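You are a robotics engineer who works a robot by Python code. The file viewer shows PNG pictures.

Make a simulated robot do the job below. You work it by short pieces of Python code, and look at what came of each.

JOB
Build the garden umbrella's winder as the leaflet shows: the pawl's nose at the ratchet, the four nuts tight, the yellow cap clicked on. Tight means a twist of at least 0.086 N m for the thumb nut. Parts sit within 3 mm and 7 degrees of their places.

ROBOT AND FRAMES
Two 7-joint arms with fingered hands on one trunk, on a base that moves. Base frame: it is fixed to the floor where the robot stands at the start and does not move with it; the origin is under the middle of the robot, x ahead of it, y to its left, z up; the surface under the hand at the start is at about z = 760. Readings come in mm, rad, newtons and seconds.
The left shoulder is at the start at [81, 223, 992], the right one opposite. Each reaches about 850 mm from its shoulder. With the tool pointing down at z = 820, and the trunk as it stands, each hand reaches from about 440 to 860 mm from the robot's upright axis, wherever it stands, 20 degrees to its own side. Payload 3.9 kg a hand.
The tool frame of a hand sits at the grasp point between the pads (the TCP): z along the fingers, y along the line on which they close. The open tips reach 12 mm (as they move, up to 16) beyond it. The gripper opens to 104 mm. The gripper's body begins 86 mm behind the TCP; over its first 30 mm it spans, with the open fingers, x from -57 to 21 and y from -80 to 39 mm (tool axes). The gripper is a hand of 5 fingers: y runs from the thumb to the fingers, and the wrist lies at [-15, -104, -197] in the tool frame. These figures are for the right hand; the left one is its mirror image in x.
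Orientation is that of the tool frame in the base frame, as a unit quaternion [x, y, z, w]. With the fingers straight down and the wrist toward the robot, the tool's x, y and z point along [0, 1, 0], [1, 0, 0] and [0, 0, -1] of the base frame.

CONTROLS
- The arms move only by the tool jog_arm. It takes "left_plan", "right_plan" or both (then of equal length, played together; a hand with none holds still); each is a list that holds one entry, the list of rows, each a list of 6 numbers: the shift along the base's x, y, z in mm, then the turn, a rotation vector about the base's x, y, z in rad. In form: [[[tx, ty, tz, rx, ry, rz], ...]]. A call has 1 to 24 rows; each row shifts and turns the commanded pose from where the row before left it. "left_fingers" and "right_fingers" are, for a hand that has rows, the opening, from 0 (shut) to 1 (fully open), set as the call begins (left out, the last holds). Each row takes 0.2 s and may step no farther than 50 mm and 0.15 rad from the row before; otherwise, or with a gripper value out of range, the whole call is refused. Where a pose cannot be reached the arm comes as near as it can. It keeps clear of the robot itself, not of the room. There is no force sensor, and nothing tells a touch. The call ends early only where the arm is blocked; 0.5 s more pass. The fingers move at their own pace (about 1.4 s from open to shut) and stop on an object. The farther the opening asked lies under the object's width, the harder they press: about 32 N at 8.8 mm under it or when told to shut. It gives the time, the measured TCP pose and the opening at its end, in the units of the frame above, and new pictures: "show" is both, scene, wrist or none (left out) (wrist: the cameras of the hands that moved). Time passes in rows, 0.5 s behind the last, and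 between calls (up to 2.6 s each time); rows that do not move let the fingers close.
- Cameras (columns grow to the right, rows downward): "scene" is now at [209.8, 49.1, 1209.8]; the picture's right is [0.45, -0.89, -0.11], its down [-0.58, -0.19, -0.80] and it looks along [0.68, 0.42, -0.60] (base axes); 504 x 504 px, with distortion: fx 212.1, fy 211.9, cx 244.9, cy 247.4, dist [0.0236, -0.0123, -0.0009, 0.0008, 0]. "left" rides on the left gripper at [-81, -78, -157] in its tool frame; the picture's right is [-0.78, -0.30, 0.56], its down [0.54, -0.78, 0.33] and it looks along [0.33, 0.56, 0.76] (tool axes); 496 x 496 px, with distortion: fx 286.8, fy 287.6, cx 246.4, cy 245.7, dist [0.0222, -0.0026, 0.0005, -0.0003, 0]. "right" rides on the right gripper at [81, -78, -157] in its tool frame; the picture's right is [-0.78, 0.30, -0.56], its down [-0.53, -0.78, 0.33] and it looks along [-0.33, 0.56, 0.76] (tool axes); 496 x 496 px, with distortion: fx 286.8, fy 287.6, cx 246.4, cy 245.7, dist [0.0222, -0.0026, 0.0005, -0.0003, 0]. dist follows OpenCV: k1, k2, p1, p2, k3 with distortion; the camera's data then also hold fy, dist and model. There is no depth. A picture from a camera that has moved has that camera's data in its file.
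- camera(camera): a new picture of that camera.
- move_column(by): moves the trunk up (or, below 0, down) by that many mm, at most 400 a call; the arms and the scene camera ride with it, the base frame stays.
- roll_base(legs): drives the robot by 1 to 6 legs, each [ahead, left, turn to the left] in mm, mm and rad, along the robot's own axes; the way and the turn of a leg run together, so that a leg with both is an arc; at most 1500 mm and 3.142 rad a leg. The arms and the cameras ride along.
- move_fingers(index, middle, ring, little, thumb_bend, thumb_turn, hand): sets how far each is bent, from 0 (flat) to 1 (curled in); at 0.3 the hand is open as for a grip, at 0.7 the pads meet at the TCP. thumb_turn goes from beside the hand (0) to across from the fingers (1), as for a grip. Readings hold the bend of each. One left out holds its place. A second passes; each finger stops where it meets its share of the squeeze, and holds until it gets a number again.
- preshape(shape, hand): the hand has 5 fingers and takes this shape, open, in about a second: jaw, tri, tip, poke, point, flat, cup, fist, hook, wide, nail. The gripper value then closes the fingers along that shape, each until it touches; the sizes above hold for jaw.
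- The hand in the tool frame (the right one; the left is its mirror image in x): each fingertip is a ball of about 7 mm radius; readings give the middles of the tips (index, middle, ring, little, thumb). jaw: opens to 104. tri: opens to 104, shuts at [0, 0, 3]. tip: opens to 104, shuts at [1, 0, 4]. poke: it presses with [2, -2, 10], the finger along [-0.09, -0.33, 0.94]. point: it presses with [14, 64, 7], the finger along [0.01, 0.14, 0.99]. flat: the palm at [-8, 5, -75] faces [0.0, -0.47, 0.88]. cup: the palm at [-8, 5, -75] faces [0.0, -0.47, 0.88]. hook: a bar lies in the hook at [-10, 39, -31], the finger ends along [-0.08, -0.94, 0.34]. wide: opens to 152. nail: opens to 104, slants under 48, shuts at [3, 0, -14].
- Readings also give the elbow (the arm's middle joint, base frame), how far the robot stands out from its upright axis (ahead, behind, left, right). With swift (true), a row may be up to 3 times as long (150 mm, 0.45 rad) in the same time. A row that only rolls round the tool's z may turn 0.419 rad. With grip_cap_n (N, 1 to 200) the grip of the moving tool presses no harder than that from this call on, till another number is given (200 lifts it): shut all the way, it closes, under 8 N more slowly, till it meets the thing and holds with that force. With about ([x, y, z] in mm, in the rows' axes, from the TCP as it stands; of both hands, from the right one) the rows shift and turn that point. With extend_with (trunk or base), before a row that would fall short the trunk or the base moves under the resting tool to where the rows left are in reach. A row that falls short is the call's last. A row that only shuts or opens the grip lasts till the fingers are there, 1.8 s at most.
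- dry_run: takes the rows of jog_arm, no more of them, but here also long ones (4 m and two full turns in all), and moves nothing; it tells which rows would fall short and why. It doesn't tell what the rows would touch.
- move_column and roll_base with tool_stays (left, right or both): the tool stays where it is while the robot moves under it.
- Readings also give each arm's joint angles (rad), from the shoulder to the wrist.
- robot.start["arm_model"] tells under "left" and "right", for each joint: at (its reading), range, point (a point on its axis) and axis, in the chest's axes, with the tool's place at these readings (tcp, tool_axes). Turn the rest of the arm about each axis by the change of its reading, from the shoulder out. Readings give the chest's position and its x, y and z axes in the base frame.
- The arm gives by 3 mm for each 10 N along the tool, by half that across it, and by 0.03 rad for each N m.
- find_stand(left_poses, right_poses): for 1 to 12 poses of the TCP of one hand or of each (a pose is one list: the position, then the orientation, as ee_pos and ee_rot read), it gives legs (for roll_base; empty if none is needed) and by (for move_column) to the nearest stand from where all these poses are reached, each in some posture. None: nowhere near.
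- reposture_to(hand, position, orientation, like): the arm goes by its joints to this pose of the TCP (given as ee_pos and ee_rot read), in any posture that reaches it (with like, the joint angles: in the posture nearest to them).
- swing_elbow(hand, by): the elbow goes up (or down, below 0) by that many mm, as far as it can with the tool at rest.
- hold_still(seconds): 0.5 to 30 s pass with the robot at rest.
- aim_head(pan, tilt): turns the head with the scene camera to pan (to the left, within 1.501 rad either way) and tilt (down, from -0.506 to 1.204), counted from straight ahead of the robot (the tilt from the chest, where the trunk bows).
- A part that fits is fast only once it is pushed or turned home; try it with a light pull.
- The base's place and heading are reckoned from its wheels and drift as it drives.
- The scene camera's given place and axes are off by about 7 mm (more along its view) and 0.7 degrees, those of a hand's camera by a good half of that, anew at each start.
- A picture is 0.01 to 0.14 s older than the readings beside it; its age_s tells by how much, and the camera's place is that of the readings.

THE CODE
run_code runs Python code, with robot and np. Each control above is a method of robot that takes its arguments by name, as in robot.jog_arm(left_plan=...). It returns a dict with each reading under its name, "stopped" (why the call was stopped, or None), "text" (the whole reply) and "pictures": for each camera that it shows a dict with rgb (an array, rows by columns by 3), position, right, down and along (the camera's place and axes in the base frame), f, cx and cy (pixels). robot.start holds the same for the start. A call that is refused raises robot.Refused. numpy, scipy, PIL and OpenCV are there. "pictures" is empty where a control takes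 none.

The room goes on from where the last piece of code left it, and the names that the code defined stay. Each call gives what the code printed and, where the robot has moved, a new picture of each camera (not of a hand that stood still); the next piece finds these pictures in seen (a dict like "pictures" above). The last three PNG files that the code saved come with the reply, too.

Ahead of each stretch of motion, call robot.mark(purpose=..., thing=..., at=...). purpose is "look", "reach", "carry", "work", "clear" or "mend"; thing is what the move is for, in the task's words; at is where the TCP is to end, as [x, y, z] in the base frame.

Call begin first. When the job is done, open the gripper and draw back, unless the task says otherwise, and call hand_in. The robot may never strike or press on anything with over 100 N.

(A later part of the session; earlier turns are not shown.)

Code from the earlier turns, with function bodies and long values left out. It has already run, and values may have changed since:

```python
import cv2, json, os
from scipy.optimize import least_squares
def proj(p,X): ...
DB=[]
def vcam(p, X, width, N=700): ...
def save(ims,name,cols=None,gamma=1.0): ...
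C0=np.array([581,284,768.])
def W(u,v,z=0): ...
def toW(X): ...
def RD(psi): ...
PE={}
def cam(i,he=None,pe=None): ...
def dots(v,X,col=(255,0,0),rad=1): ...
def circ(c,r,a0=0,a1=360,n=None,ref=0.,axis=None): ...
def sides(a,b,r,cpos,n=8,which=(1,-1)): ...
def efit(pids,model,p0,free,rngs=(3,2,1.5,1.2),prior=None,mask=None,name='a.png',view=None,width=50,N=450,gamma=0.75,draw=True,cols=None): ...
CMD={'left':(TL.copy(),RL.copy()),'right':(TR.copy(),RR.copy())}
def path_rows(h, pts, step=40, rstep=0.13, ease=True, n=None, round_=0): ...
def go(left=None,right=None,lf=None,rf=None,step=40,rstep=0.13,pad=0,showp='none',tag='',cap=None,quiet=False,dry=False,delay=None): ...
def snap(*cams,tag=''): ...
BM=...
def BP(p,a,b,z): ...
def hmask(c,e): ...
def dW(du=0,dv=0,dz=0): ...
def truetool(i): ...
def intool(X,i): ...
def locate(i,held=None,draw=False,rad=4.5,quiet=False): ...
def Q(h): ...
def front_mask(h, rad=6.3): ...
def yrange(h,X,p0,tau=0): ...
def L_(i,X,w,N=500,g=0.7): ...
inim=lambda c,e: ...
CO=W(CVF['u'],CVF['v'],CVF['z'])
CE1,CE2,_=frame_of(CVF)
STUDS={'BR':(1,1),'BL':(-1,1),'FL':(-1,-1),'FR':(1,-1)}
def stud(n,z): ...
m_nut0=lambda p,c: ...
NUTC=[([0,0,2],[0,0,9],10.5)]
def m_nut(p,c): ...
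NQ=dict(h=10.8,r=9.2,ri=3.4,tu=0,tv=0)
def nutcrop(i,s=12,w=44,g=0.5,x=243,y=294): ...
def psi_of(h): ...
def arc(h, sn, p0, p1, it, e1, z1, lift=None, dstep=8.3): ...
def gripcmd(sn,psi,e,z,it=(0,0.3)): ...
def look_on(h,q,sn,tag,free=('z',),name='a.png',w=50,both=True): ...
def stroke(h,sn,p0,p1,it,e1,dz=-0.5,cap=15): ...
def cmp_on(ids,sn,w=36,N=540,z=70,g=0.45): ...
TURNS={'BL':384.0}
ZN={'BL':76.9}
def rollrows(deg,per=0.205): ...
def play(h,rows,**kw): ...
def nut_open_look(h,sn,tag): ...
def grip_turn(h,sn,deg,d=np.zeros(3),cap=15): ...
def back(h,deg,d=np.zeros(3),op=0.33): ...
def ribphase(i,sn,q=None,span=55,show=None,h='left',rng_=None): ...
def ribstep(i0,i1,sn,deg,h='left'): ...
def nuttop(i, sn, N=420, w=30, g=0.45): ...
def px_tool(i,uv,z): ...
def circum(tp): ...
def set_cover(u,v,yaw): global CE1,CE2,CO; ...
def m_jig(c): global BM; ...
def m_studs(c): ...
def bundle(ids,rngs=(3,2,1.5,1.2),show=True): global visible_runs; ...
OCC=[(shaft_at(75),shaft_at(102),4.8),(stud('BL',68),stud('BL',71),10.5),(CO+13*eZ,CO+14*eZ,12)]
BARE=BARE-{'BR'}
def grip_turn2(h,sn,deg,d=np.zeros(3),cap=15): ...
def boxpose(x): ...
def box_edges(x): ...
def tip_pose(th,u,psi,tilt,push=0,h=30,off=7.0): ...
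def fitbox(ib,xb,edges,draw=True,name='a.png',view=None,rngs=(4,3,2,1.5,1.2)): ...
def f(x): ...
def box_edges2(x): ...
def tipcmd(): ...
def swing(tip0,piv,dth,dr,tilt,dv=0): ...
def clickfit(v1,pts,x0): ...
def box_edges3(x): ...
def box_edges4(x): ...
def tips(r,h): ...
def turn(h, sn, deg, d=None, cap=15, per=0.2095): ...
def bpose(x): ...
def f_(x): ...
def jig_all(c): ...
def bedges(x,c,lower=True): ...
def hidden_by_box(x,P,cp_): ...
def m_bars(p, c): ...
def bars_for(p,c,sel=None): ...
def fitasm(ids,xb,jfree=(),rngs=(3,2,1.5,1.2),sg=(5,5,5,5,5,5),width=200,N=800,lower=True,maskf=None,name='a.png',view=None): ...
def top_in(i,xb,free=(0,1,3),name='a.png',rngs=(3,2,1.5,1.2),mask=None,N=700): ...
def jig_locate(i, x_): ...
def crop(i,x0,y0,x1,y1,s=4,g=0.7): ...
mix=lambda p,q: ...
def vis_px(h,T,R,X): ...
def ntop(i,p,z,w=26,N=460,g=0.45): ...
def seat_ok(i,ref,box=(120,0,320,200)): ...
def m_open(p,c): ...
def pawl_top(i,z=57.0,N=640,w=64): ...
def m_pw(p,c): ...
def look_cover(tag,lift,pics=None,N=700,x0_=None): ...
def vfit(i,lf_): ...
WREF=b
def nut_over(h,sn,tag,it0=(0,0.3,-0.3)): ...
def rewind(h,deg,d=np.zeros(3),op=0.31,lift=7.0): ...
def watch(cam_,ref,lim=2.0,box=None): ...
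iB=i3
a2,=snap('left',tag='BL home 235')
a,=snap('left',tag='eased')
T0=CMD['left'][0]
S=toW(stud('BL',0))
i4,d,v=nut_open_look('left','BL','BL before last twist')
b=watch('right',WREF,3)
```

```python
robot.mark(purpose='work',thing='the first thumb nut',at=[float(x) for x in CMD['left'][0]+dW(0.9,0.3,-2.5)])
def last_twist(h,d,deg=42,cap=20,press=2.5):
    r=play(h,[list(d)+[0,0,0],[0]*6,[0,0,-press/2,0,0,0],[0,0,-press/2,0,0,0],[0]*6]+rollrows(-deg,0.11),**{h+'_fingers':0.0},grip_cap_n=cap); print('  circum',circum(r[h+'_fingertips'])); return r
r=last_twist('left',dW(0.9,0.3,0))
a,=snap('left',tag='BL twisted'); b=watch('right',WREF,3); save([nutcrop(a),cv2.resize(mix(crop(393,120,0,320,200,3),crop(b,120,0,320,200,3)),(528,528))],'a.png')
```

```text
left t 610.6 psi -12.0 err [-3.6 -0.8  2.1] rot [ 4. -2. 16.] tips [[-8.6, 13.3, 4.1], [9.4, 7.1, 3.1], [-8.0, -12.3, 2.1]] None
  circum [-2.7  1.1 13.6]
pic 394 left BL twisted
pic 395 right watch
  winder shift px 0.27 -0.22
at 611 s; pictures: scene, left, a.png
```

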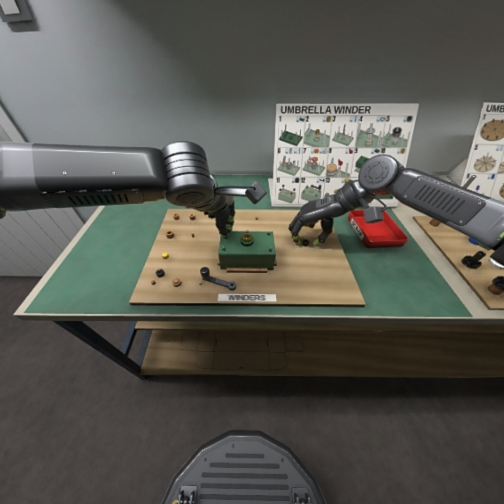

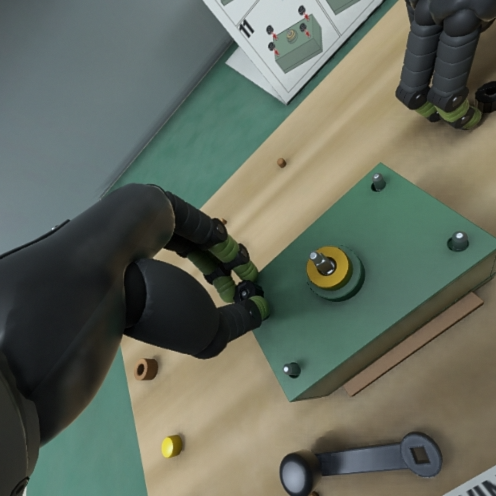

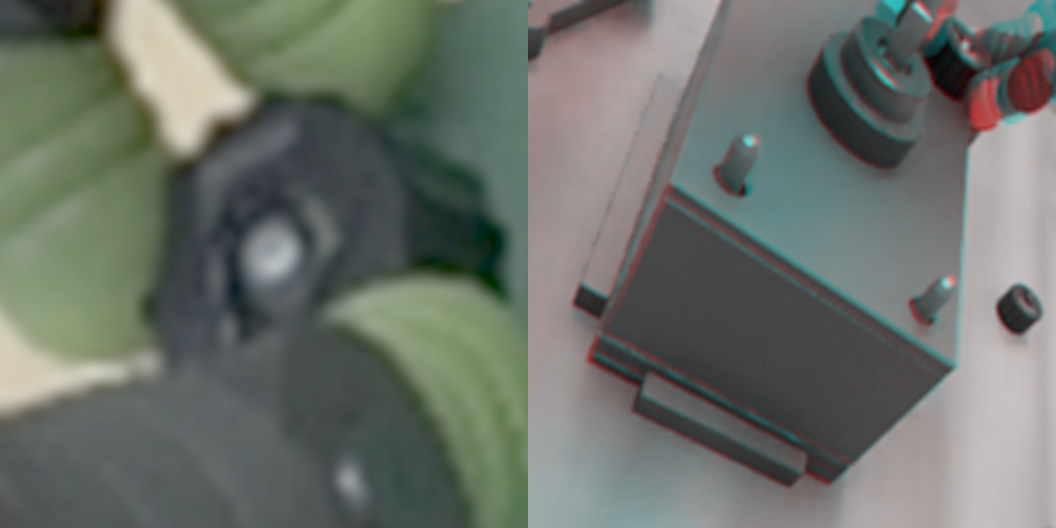

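```python
robot.mark(purpose='clear',thing='the first thumb nut',at=[float(x) for x in CMD['left'][0]+dW(0,0,15)])
r=play('left',[[0,0,1.5,0,0,0.05],[0,0,1.5,0,0,0],[0,0,4,0,0,0],[0,0,8,0,0,0]],left_fingers=0.33)
i5,d,v=nut_open_look('left','BL','BL tight again'); b=watch('right',WREF,3)
print(ribphase(i4,'BL'),ribphase(i5,'BL'))
save([v['rgb'][20:480,20:480],ntop(i4,(-52.2,17.8),74.8),ntop(i5,(-52.2,17.8),74.8)],'a.png')
```

```text
left t 612.1 psi -9.1 err [-2.1 -0.3  0.5] rot [ 0.  0. -0.] tips [[-9.1, 24.8, 2.8], [9.2, 25.2, 4.3], [-0.7, -24.8, 2.9]] None
pic 396 left BL tight again
u=-52.20(0.05) v=17.95(0.06) | med res px 0.19
nut in tool [-0.5 -0.1 14.2] correction [  0.4  -0.3 -13.3]
pic 397 right watch
  winder shift px 0.32 -0.67
u=-51.73(0.05) v=17.92(0.08) | med res px 0.20
u=-52.20(0.05) v=17.95(0.06) | med res px 0.19
(np.float64(6.194181632270259), np.float64(0.03687248969425062)) (np.float64(8.846292733128799), np.float64(0.05401869815747752))
at 612 s; pictures: scene, left, a.png
```

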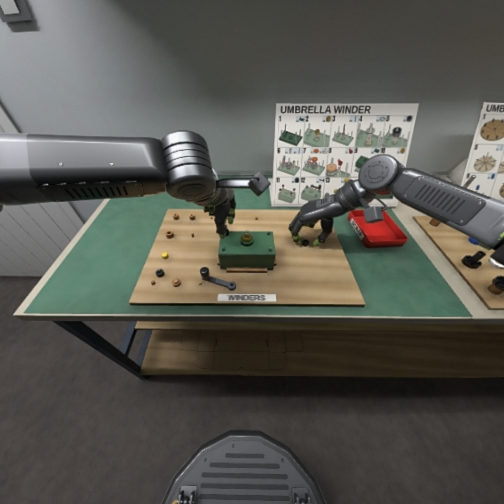

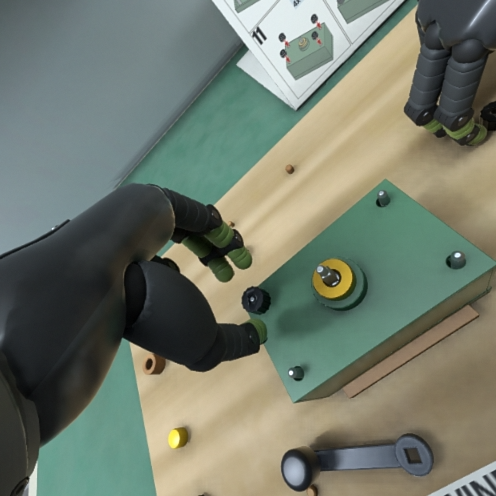

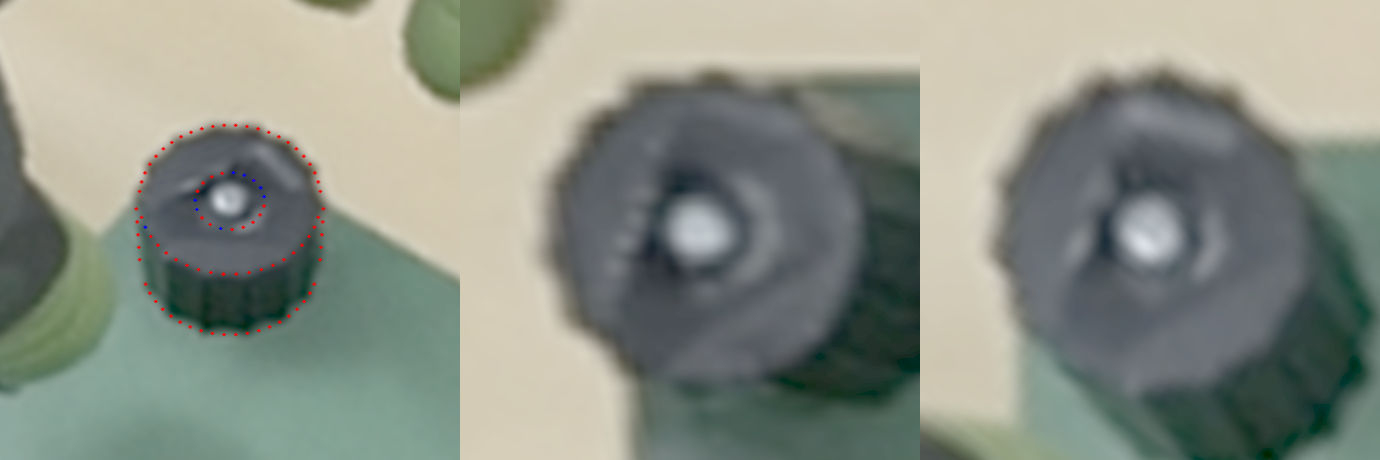

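```python
BARE.discard('BL'); OCC.append((stud('BL',68),stud('BL',71),10.5))
def fetch_nut(h,p_,path,psi,bias,step,thing,z_cmd=16.6):
    robot.mark(purpose='reach',thing=thing,at=[float(x) for x in W(p_[0],p_[1],16)])
    r=go(**{h:path+[(W(p_[0]-bias[0],p_[1]-bias[1],36),RD(psi))]},step=step,rstep=0.149,**{h[0]+'f':0.33})
    i,=snap(h,tag='over '+thing); PE[i]=np.zeros(6)
    q,vs=efit([i],m_nut,dict(NQ,u=p_[0],v=p_[1],z=16),['u','v'],mask=front_mask(h),rngs=(4,3,2,1.5,1.2),width=55,N=500,gamma=0.5,name=None); X=W(q['u'],q['v'],16); T,R=truetool(i); print(intool(X,i).round(1),toW(T).round(1))
    d=X-R@np.array([0,0.3,0])-T; d[2]=0; assert np.linalg.norm(d)<5; Tg=CMD[h][0]+d; Tg[2]=W(0,0,z_cmd)[2]
    r=go(**{h:[(Tg+dW(0,0,8),None),(Tg,None)]},step=[6,4])
    i,=snap(h,tag=thing+' between'); PE[i]=np.zeros(6)
    q,v2=efit([i],m_nut,dict(NQ,u=q['u'],v=q['v'],z=16),['u','v'],mask=front_mask(h),rngs=(3,2,1.5,1.2),width=55,N=500,gamma=0.5,name=None); print(intool(W(q['u'],q['v'],16),i).round(1),toW(truetool(i)[0]).round(1)); save(vs+v2,'a.png')
T0=CMD['left'][0]
fetch_nut('left',(-206.8,-64.6),[(T0+dW(-8,-2,8),RD(-4)),(W(-130,-20,92),RD(18)),(W(-198,-59,66),RD(37))],40,(-1.2,-1.5),[10,26,26,14],'the second thumb nut')
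```

```text
left t 616.0 W [-206.5  -66.3   34.1] psi 39.9 tilt 0.3 w 35.2 q [2.26, 0.705, -2.061, 2.077, 1.185, -1.529, 2.065] stopped None
   err(meas-cmd) uvz [-0.9 -3.2 -1.9] rot mrad [-0.  4. -2.] tips [[-9.1, 24.8, 2.8], [9.5, 23.6, 3.5], [-0.7, -24.8, 2.9]]
pic 398 left over the second thumb nut
u=-205.46(0.05) v=-67.44(0.05) | med res px 0.21
[-0.1 -1.4 18.1] [-206.5  -66.3   34.1]
left t 617.4 W [-204.7  -66.7   16.7] psi 39.9 tilt 0.1 w 35.3 q [2.217, 0.696, -2.075, 2.08, 1.14, -1.518, 2.101] stopped None
   err(meas-cmd) uvz [-0.3 -2.3  0.1] rot mrad [ 1.  2. -2.] tips [[-9.1, 24.8, 2.8], [9.5, 23.6, 3.5], [-0.7, -24.8, 2.9]]
pic 399 left the second thumb nut between
u=-206.40(0.06) v=-66.10(0.05) | med res px 0.20
[0.9 1.5 0.7] [-204.7  -66.7   16.7]
at 617 s; pictures: scene, left, a.png
```

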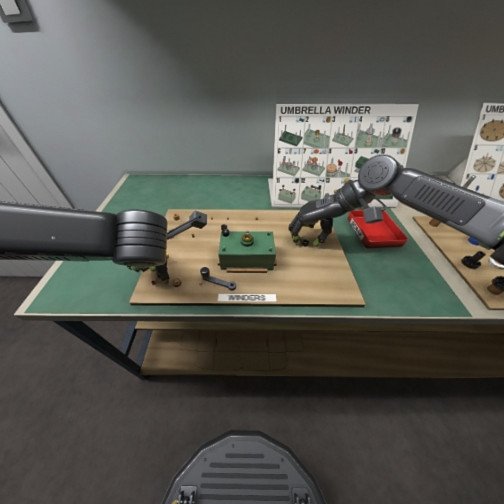

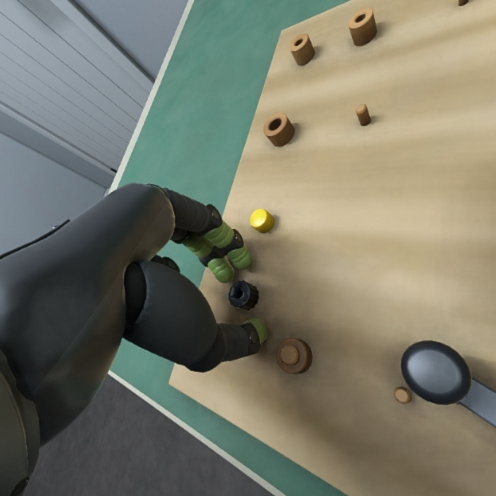

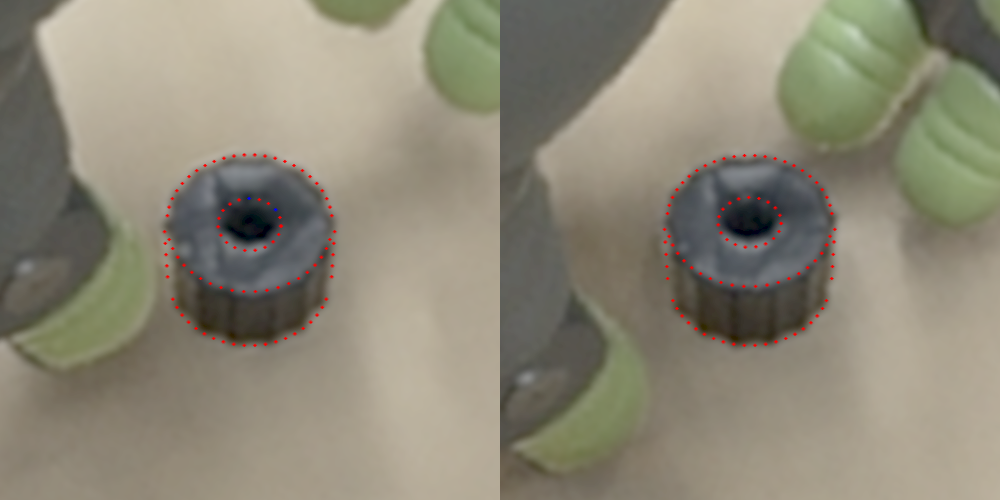

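```python
R0=CMD['left'][1]; dd=R0@np.array([0.7,1.0,0.8])
r=go(left=[(CMD['left'][0]+dd,None)],lf=0.0,cap=10,pad=2); T0=CMD['left'][0]; S=toW(stud('FL',0)); print(S,yrange('left',stud('FL',78),0))
PL=[(T0+dW(0,0,10),None),(T0+dW(12,3,60),RD(54)),(W(-115,-48,100),RD(88)),(W(S[0]-4,S[1]+1.3,97),RD(112)),(W(S[0]+1.3,S[1]+1.5,90),RD(114))]
rows,_=path_rows('left',PL+[(W(S[0],S[1],77),RD(114-k)) for k in (0,100,200,290)],60,0.5); print(robot.dry_run(left_plan=[rows])['text'][:120])
robot.mark(purpose='carry',thing='the second thumb nut',at=[float(x) for x in PL[-1][0]])
r=go(left=PL,step=[5,18,22,16,4],rstep=0.149)
i0,Xn=nut_over('left','FL','nut over FL')
```

```text
left t 618.5 W [-208.2  -65.    17. ] psi 40.0 tilt 0.2 w 9.5 q [2.218, 0.702, -2.077, 2.08, 1.133, -1.518, 2.098] stopped None
   err(meas-cmd) uvz [-2.6 -0.9  1.2] rot mrad [ 1. -3.  1.] tips [[-8.7, 13.0, 4.6], [7.7, 13.8, 5.2], [-0.2, -16.4, 4.1]]
[-51.75872609 -37.2558674    0.        ] [-201, 129]
every row is in reach
left fingertips at the last pose, as now bent (base frame): [[521.0, 337.0, 839.0], [524.0, 320.0,
left t 622.3 W [-50.3 -38.   89.4] psi 113.9 tilt 0.2 w 9.5 q [2.206, -0.058, -2.035, 1.049, 2.021, -2.011, 2.929] stopped None
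   err(meas-cmd) uvz [ 0.2 -2.2 -0.6] rot mrad [ 1.  2. -1.] tips [[-8.9, 10.1, 4.3], [9.1, 11.1, 4.7], [1.8, -14.3, 3.2]]
pic 400 left nut over FL
locate 400 left [ 1.6  0.4 -0.8  0.1 -1.9 -0.2] n 127 score 0.68 med px 0.11
u=-49.97(0.12) v=-35.58(0.07) | med res px 0.15
nut in tool [-0.5 -0.8 -0.3] circum [ 0.7  0.2 13.8] stud in tool [ 0.4  1.5 13.2] true [-50.5 -36.3  88.6] true-cmd [-0.  -0.6 -1.4]
at 622 s; pictures: scene, left, a.png
```

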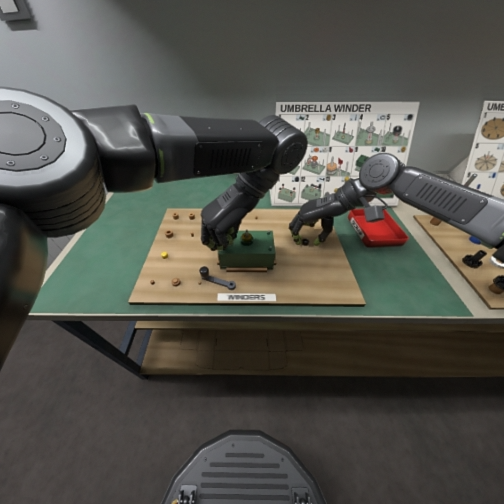

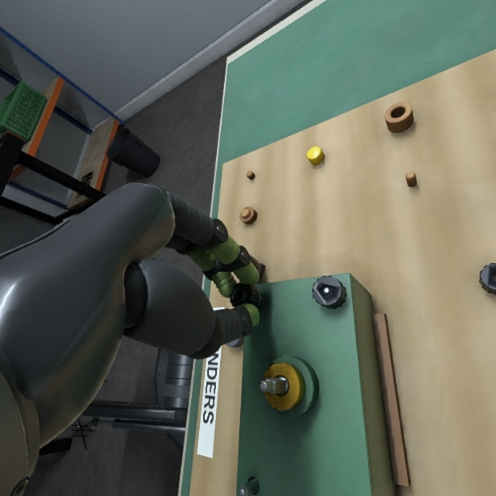

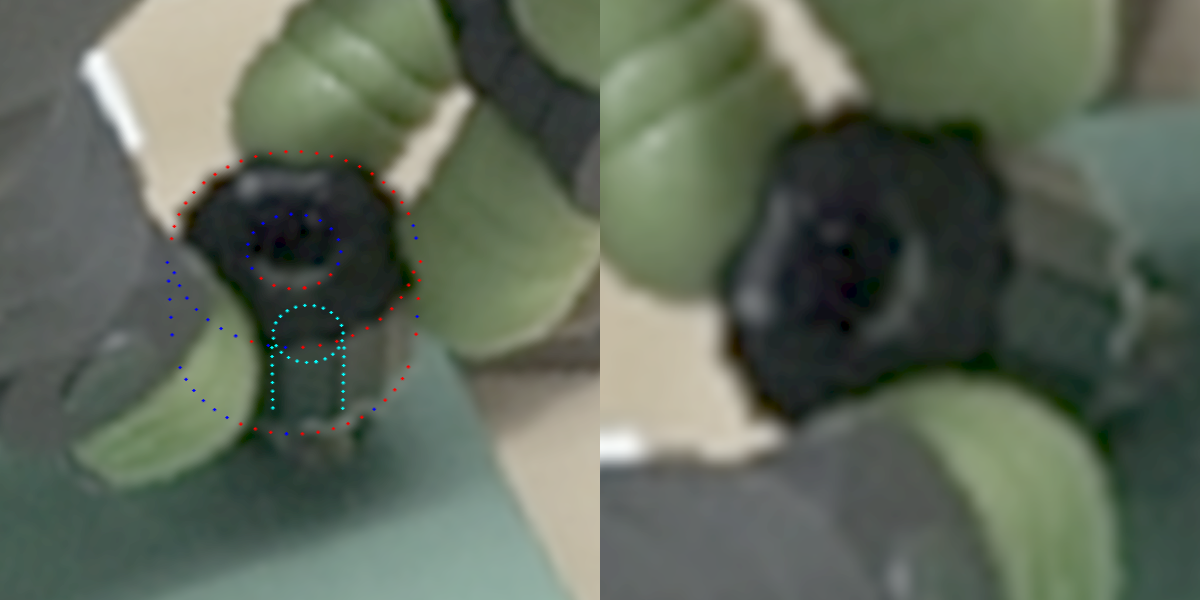

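```python
def stud_views(items,N=380):
    vs=[]
    for i,n in items:
        v=vcam(cam(i),stud(n,69),26,N); v['rgb']=(255*(v['rgb']/255.)**.6).astype(np.uint8)
        dots(v,np.vstack(sides(stud(n,64),stud(n,72),2.94,v['position'],8)+[stud(n,74.5)[None]]),(0,255,255)); k=STUDS[n]; dots(v,circ(CO+k[0]*54.1*CE1+k[1]*27.09*CE2,4.02,n=20),(255,0,0)); vs.append(v)
    return vs
locate(392); locate(396)
save(stud_views([(396,'FL'),(396,'FR'),(396,'BR'),(392,'FL'),(392,'FR'),(392,'BR'),(400,'FR'),(400,'FL')],450),'a.png',4)
```

```text
locate 392 left [ 1.8  0.3 -2.4  1.  -2.5 -5. ] n 162 score 0.65 med px 0.14
locate 396 left [-0.2  0.2 -1.5 -0.2 -2.7  0.6] n 190 score 0.68 med px 0.11
at 622 s; pictures: a.png
```

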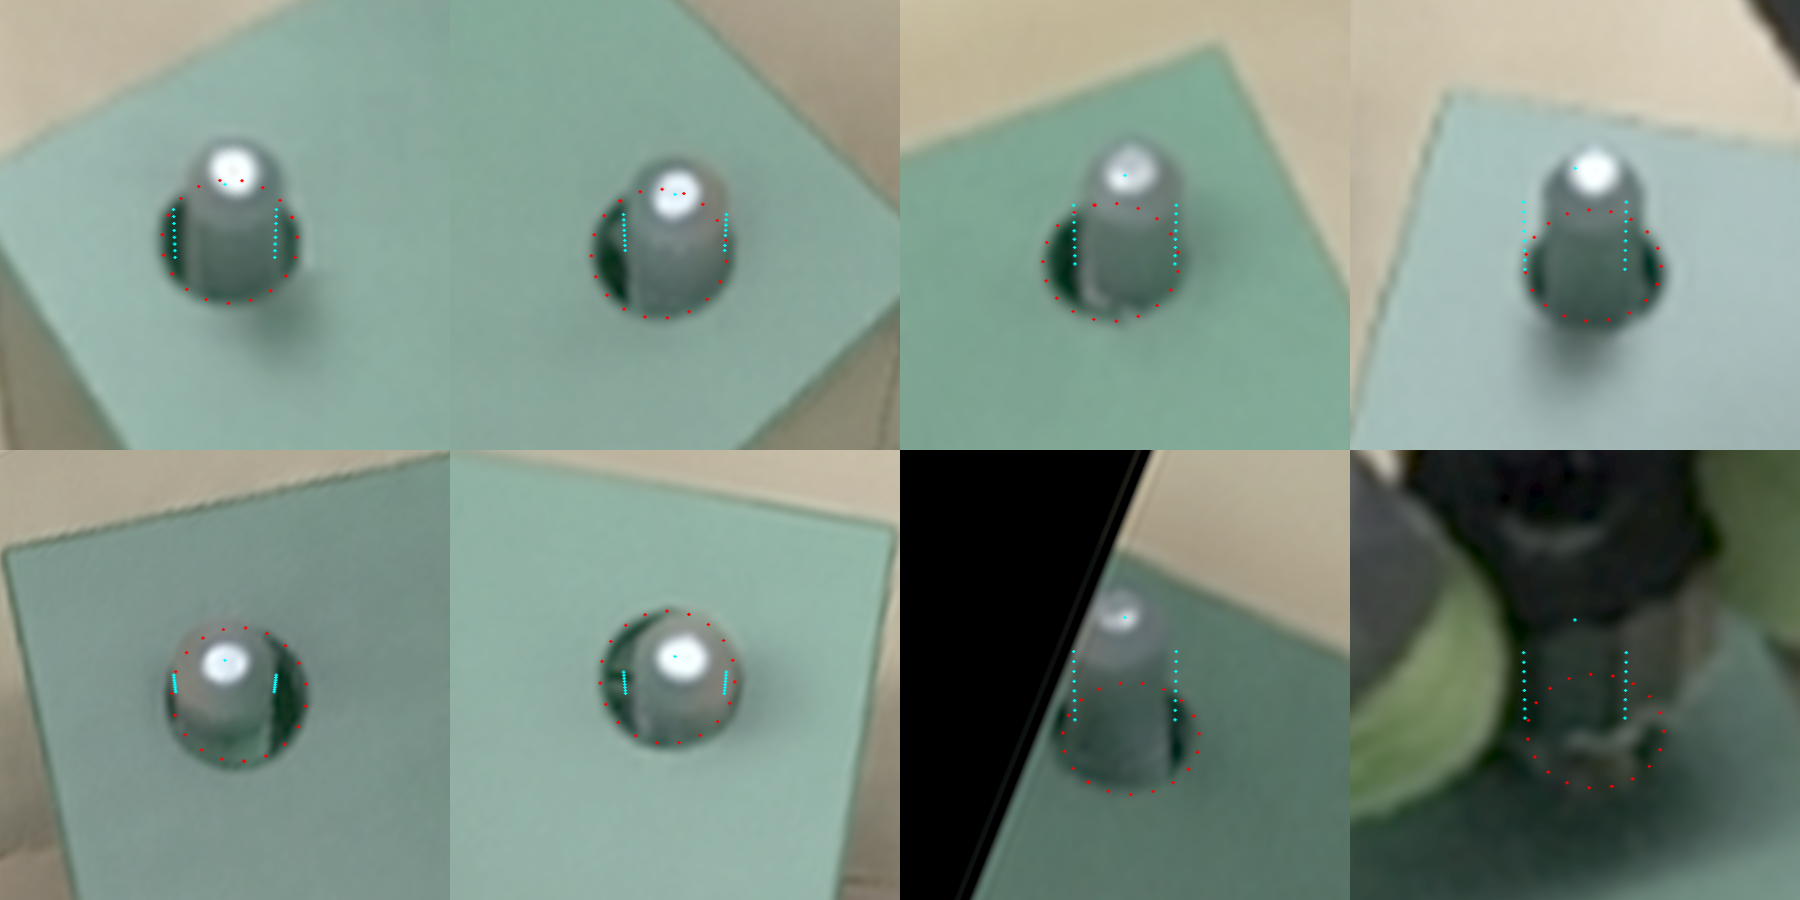

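```python
clk=[(396,'FL',234),(396,'FR',677-450),(396,'BR',1131-900),(392,'FL',1593-1350),(392,'FR',221),(392,'BR',682-450),(400,'FR',1118-900)]
V_=[vcam(cam(i),stud(n,69),26,450) for i,n,_ in clk]
def f_(x):
    b_=dict(BM,u=x[0],v=x[1],yaw=x[2]); return [(proj(v_,BP(b_,STUDS[n][0]*54,STUDS[n][1]*27,69)[None])[0,0]-px)/17.3 for v_,(i,n,px) in zip(V_,clk)]
r_=least_squares(f_,[2,-9.5,0.3]); print(r_.x,r_.fun.round(2)); BM.update(u=r_.x[0],v=r_.x[1],yaw=r_.x[2])
T,R=truetool(i0); st=intool(stud('FL',75.4),i0); print(st,toW(stud('BL',0))); d=R@np.array([st[0]-0.2,st[1]+0.2,0]); d[2]=0; print(toW(C0+d)); assert np.linalg.norm(d)<3
T0=CMD['left'][0]; r=go(left=[(T0+d+dW(0,0,-0.8),None),(T0+d+dW(0,0,-11.7),None)],step=[1.2,2.3])
i1,Xn=nut_over('left','FL','nut on FL'); b=watch('right',397,3)
```

```text
[ 2.30208642 -9.20928007  0.21797854] [ 0.26 -0.14  0.02 -0.28  0.07  0.09  0.14]
[-0.34405926  1.02784731 13.2461552 ] [-51.80024251  17.5850851    0.        ]
[-1.34298371 -0.0001834   0.        ]
left t 624.2 W [-51.6 -37.6  79.3] psi 113.8 tilt 0.2 w 9.9 q [2.173, -0.044, -2.012, 1.061, 1.984, -2.009, 2.943] stopped None
   err(meas-cmd) uvz [ 0.2 -1.8  1. ] rot mrad [ 1.  2. -4.] tips [[-8.9, 10.1, 4.3], [9.6, 10.4, 2.8], [0.0, -14.8, 2.8]]
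pic 401 left nut on FL
locate 401 left [ 1.4  1.  -0.6  1.5 -1.3 -0.6] n 117 score 0.69 med px 0.09
u=-51.60(0.10) v=-35.53(0.09) | med res px 0.15
nut in tool [-0.1 -1.  -0.3] circum [ 0.5 -0.1 13.9] stud in tool [ 0.7 -0.6  3.3] true [-52.4 -36.1  78.7] true-cmd [-0.6 -0.3  0.4]
pic 402 right watch
  winder shift px 0.52 -0.20
at 624 s; pictures: scene, left, a.png
```

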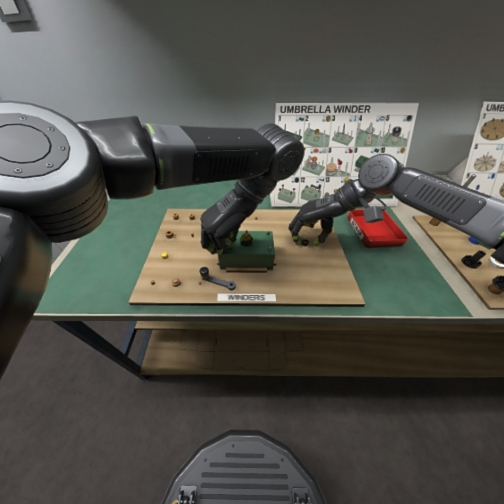

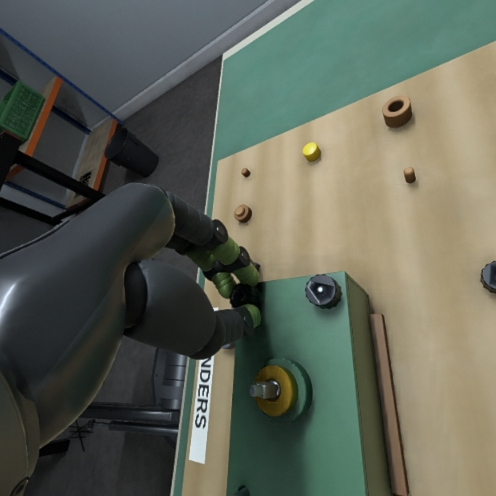

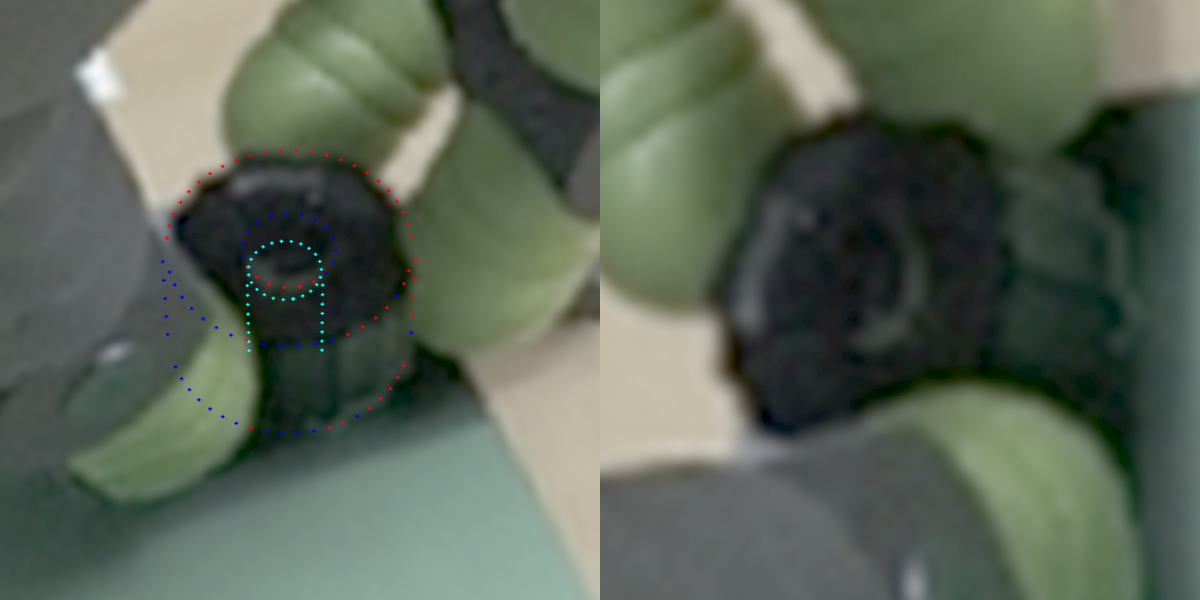

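```python
robot.mark(purpose='work',thing='the second thumb nut',at=[float(x) for x in CMD['left'][0]])
WREF=397
r=play('left',rollrows(-285,0.225)); TURNS['FL']=285; ZN['FL']=78-285/360; print(circum(r['left_fingertips']))
a,=snap('left',tag='FL on 1'); watch('right',WREF); locate(a,('left',NUTC)); print(toW(truetool(a)[0]),toW(CMD['left'][0]))
save([nutcrop(a)]+cmp_on([a],'FL',N=528),'b.png')
```

```text
left t 629.4 psi -171.0 err [ 0.1 -2.8  0.5] rot [-6. -1. -0.] tips [[-8.7, 11.0, 4.3], [9.0, 9.8, 2.5], [0.0, -14.8, 2.8]] None
[-0.6 -0.2 13.8]
pic 403 left FL on 1
pic 404 right watch
  winder shift px 0.44 -0.45
locate 403 left [ 0.7 -0.5 -2.3  0.9 -0.5  5.9] n 137 score 0.58 med px 0.18
[-51.1055029  -37.89146389  76.48597194] [-51.80170979 -35.7560508   78.3       ]
at 629 s; pictures: scene, left, b.png
```

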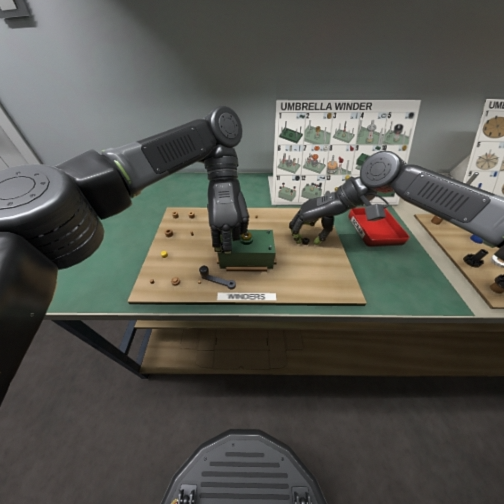

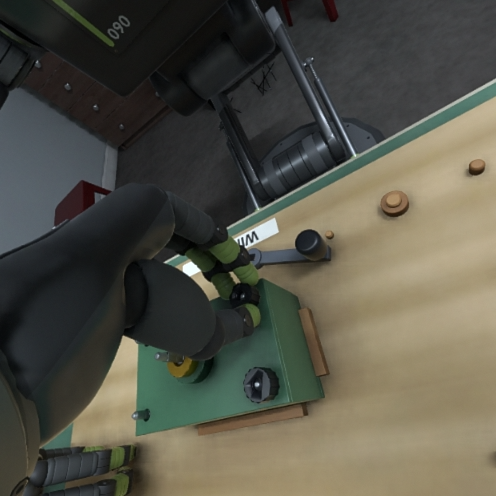

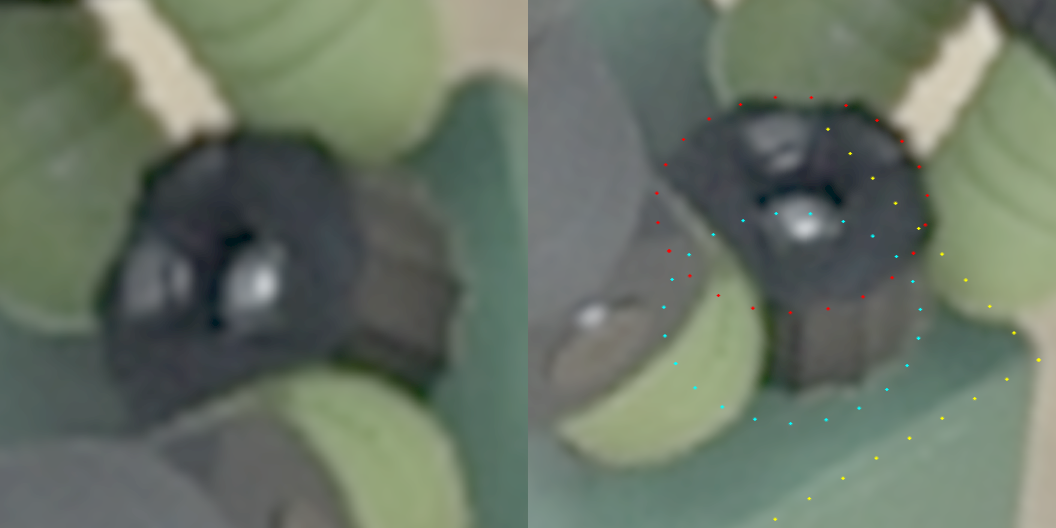

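```python
import inspect
robot.mark(purpose='work',thing='the second thumb nut',at=[float(x) for x in CMD['left'][0]])
r=rewind('left',285); watch('right',WREF)
i,d,v=nut_open_look('left','FL','FL open 2'); save([v['rgb'],cv2.resize(crop(len(DB)-2,100,80,300,280,3),(500,500))],'a.png')
```

```text
left t 636.1 psi 114.0 err [-0.5 -0.6 -0.3] rot [-2.  1. -1.] tips [[-7.9, 22.7, 4.3], [7.8, 23.2, 2.8], [1.0, -24.8, 2.6]] None
pic 405 right watch
  winder shift px 0.06 -0.34
pic 406 left FL open 2
u=-52.06(0.07) v=-36.66(0.07) | med res px 0.19
nut in tool [ 1.7 -0.7 -0.5] correction [ 1.5 -1.2  1.4]
at 636 s; pictures: scene, left, a.png
```

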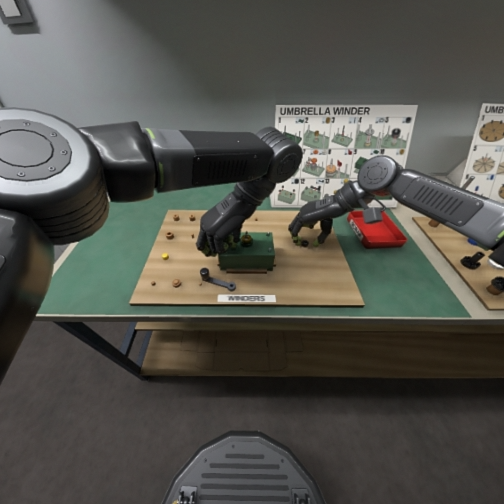

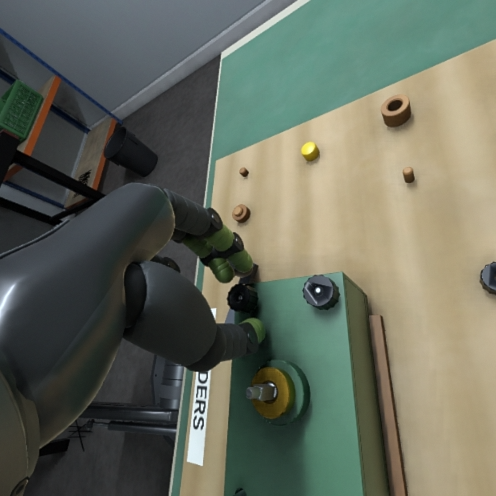

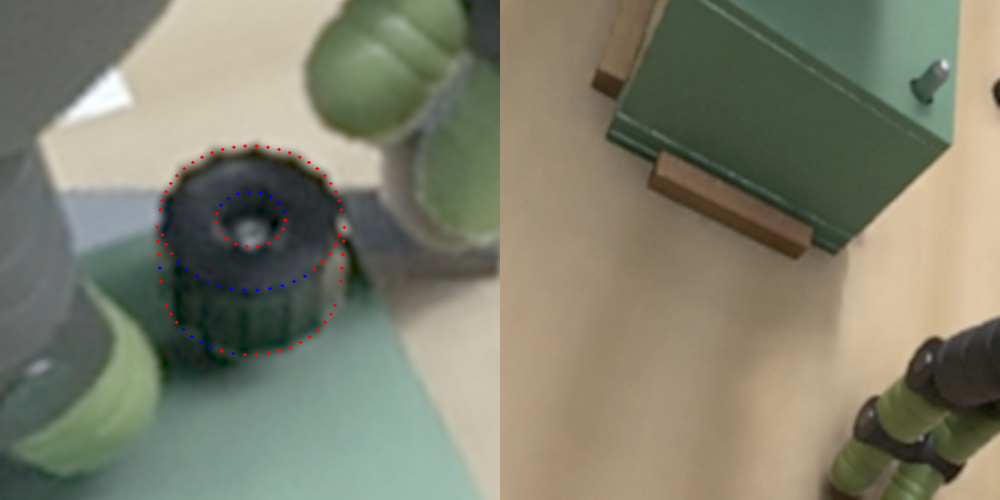

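```python
r=turn('left','FL',285,d*0.4,cap=10); watch('right',WREF)
i,=snap('left',tag='FL after 2'); locate(i,('left',NUTC)); print(toW(truetool(i)[0]).round(1)); save(cmp_on([i],'FL'),'a.png')
```

```text
left t 641.4 psi -171.0 err [-0.6 -2.3 -2.7] rot [ 1.  2. -3.] tips [[-9.1, 8.6, 4.6], [9.4, 9.5, 3.7], [0.9, -15.7, 3.3]] None
  circum [ 0.6 -1.1 13.8] turns 568
pic 407 right watch
  winder shift px 0.39 -0.34
pic 408 left FL after 2
locate 408 left [-0.  -0.4 -0.1 -0.9  0.6  4.2] n 136 score 0.63 med px 0.20
[-51.4 -38.6  76.1]
at 641 s; pictures: scene, left, a.png
```

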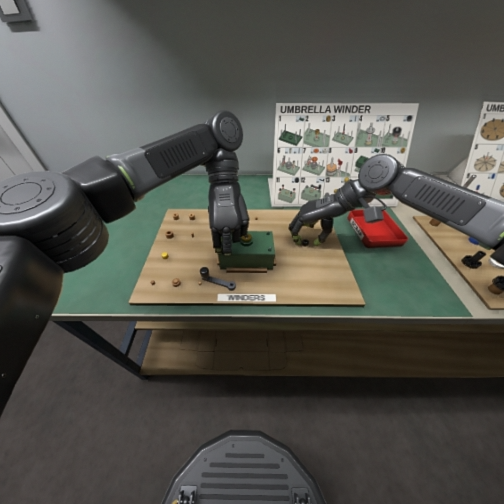

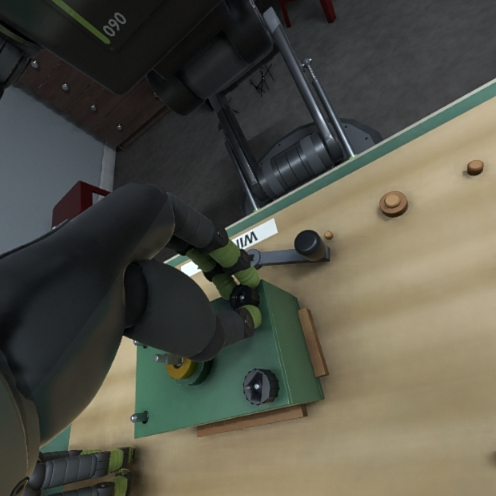

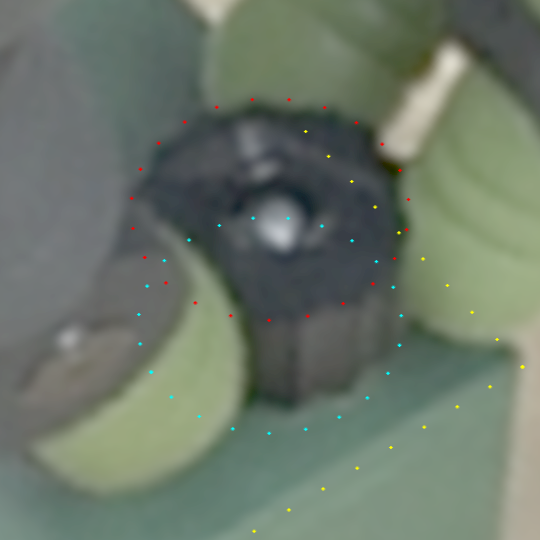

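```python
r=rewind('left',285); b=watch('right',WREF)
i,d,v=nut_open_look('left','FL','FL open 3'); print(toW(CMD['left'][0]).round(1),toW(truetool(i)[0]).round(1)); save([v['rgb'],cv2.resize(crop(b,100,80,300,280,3),(500,500))],'a.png')
```

```text
left t 647.4 psi 114.0 err [-2.7 -1.2 -0.4] rot [-1.  2. -2.] tips [[-9.4, 23.6, 4.3], [8.9, 23.1, 3.7], [0.3, -23.6, 2.5]] None
pic 409 right watch
  winder shift px 0.55 -0.61
pic 410 left FL open 3
u=-51.99(0.07) v=-36.45(0.06) | med res px 0.16
nut in tool [-0.2 -1.1  1.2] correction [ 1.1  0.7 -0.3]
[-51.2 -36.2  78.9] [-52.9 -37.1  77.6]
at 647 s; pictures: scene, left, a.png
```

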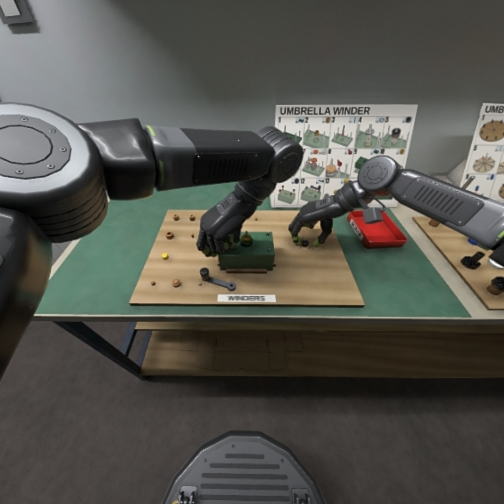

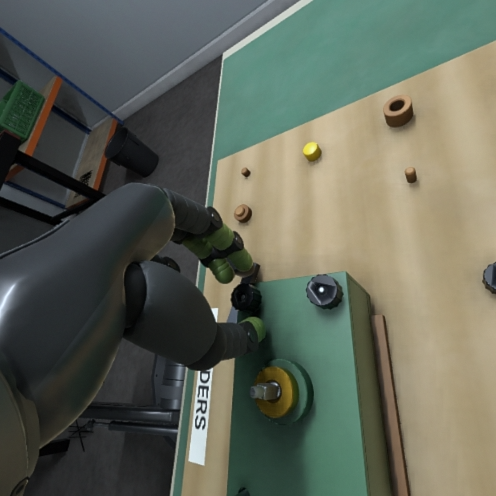

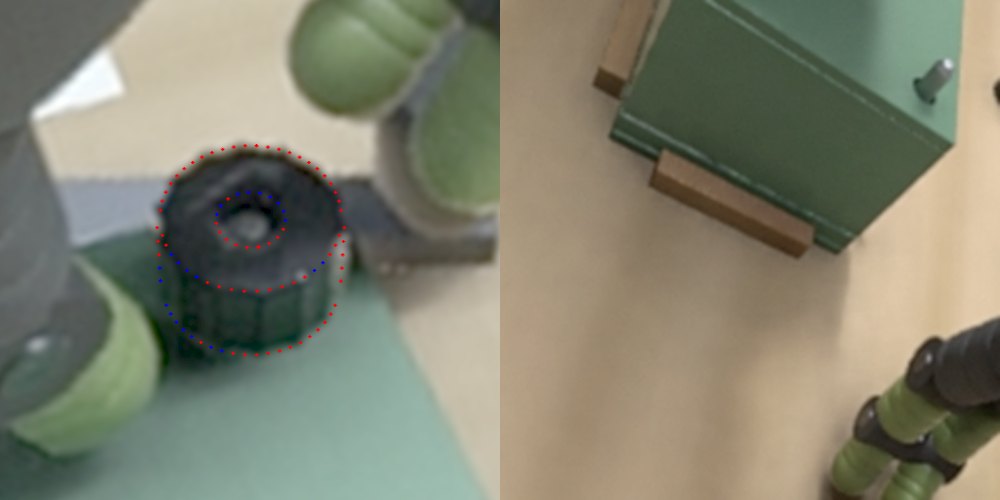

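```python
r=turn('left','FL',285,d*0.4,cap=10); watch('right',WREF)
i,=snap('left',tag='FL after 3'); locate(i,('left',NUTC)); print(toW(truetool(i)[0]).round(1)); v0=cmp_on([i],'FL',N=500)[0]
r=rewind('left',285); b=watch('right',WREF)
i,d,v=nut_open_look('left','FL','FL open 4'); print(toW(CMD['left'][0]).round(1),toW(truetool(i)[0]).round(1)); save([v0['rgb'],v['rgb'],cv2.resize(crop(b,100,80,300,280,3),(500,500))],'a.png')
```

```text
left t 653.9 psi -171.0 err [ 0.3 -1.2 -1.7] rot [-0.  3. -8.] tips [[-9.3, 12.5, 4.6], [9.1, 10.8, 4.2], [0.7, -13.7, 2.5]] None
  circum [-1.1  1.1 14.1] turns 851
pic 411 right watch
  winder shift px 0.53 -0.63
pic 412 left FL after 3
locate 412 left [ 0.8  0.7 -0.4  1.   1.2 -2.1] n 137 score 0.50 med px 0.19
[-51.1 -36.3  76.6]
left t 659.9 psi 114.0 err [-0.5 -1.3 -2.5] rot [  2.  -1. -10.] tips [[-9.0, 23.3, 4.0], [8.7, 24.6, 3.9], [0.0, -24.2, 3.4]] None
pic 413 right watch
  winder shift px 0.25 -0.50
pic 414 left FL open 4
u=-52.06(0.07) v=-36.52(0.07) | med res px 0.13
nut in tool [0.4 0.6 1.1] correction [-0.2 -0.5 -0.2]
[-50.8 -36.   78.7] [-51.7 -36.   76.7]
at 660 s; pictures: scene, a.png
```

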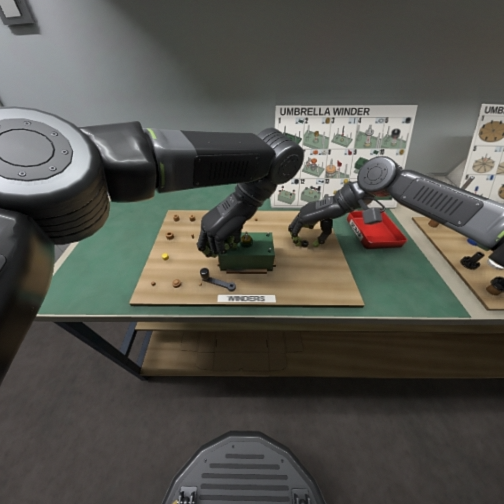

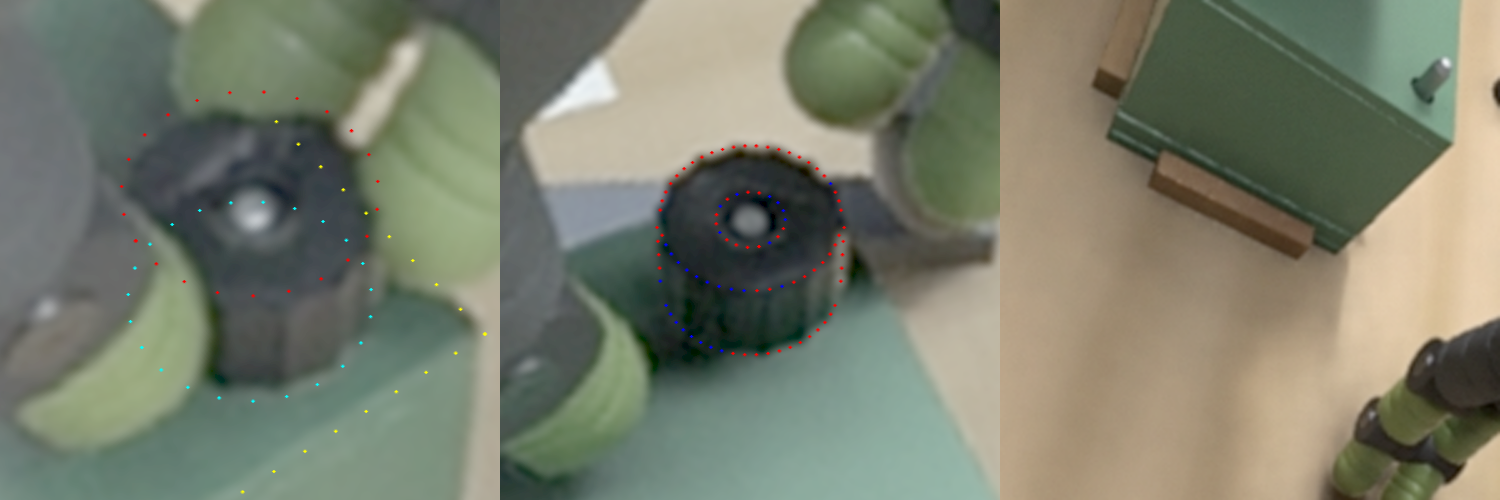

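```python
r=turn('left','FL',232,d*0.4,cap=10); b=watch('right',WREF)
i,=snap('left',tag='FL after 4'); locate(i,('left',NUTC)); print(toW(truetool(i)[0]).round(1), ribphase(i,'FL')); v0=cmp_on([i],'FL',N=500)[0]
save([v0['rgb'],cv2.resize(nutcrop(i),(500,500)),cv2.resize(crop(b,100,80,300,280,3),(500,500))],'a.png'); iA=i
```

```text
left t 666.3 psi -118.0 err [-1.7 -3.1 -2.6] rot [ 0.  0. -7.] tips [[-8.9, 9.5, 5.4], [8.8, 11.9, 3.5], [-0.9, -13.7, 3.2]] None
  circum [ 1.3  0.5 13.6] turns 1081
pic 415 right watch
  winder shift px 0.46 0.04
pic 416 left FL after 4
locate 416 left [ 1.6 -0.6  0.6 -0.  -0.6 -0.7] n 28 score 0.32 med px 0.13
u=-51.15(0.13) v=-36.48(0.08) | med res px 0.14
[-51.7 -37.7  76.7] (np.float64(12.743471213765527), np.float64(0.050728619946739904))
at 666 s; pictures: scene, left, a.png
```

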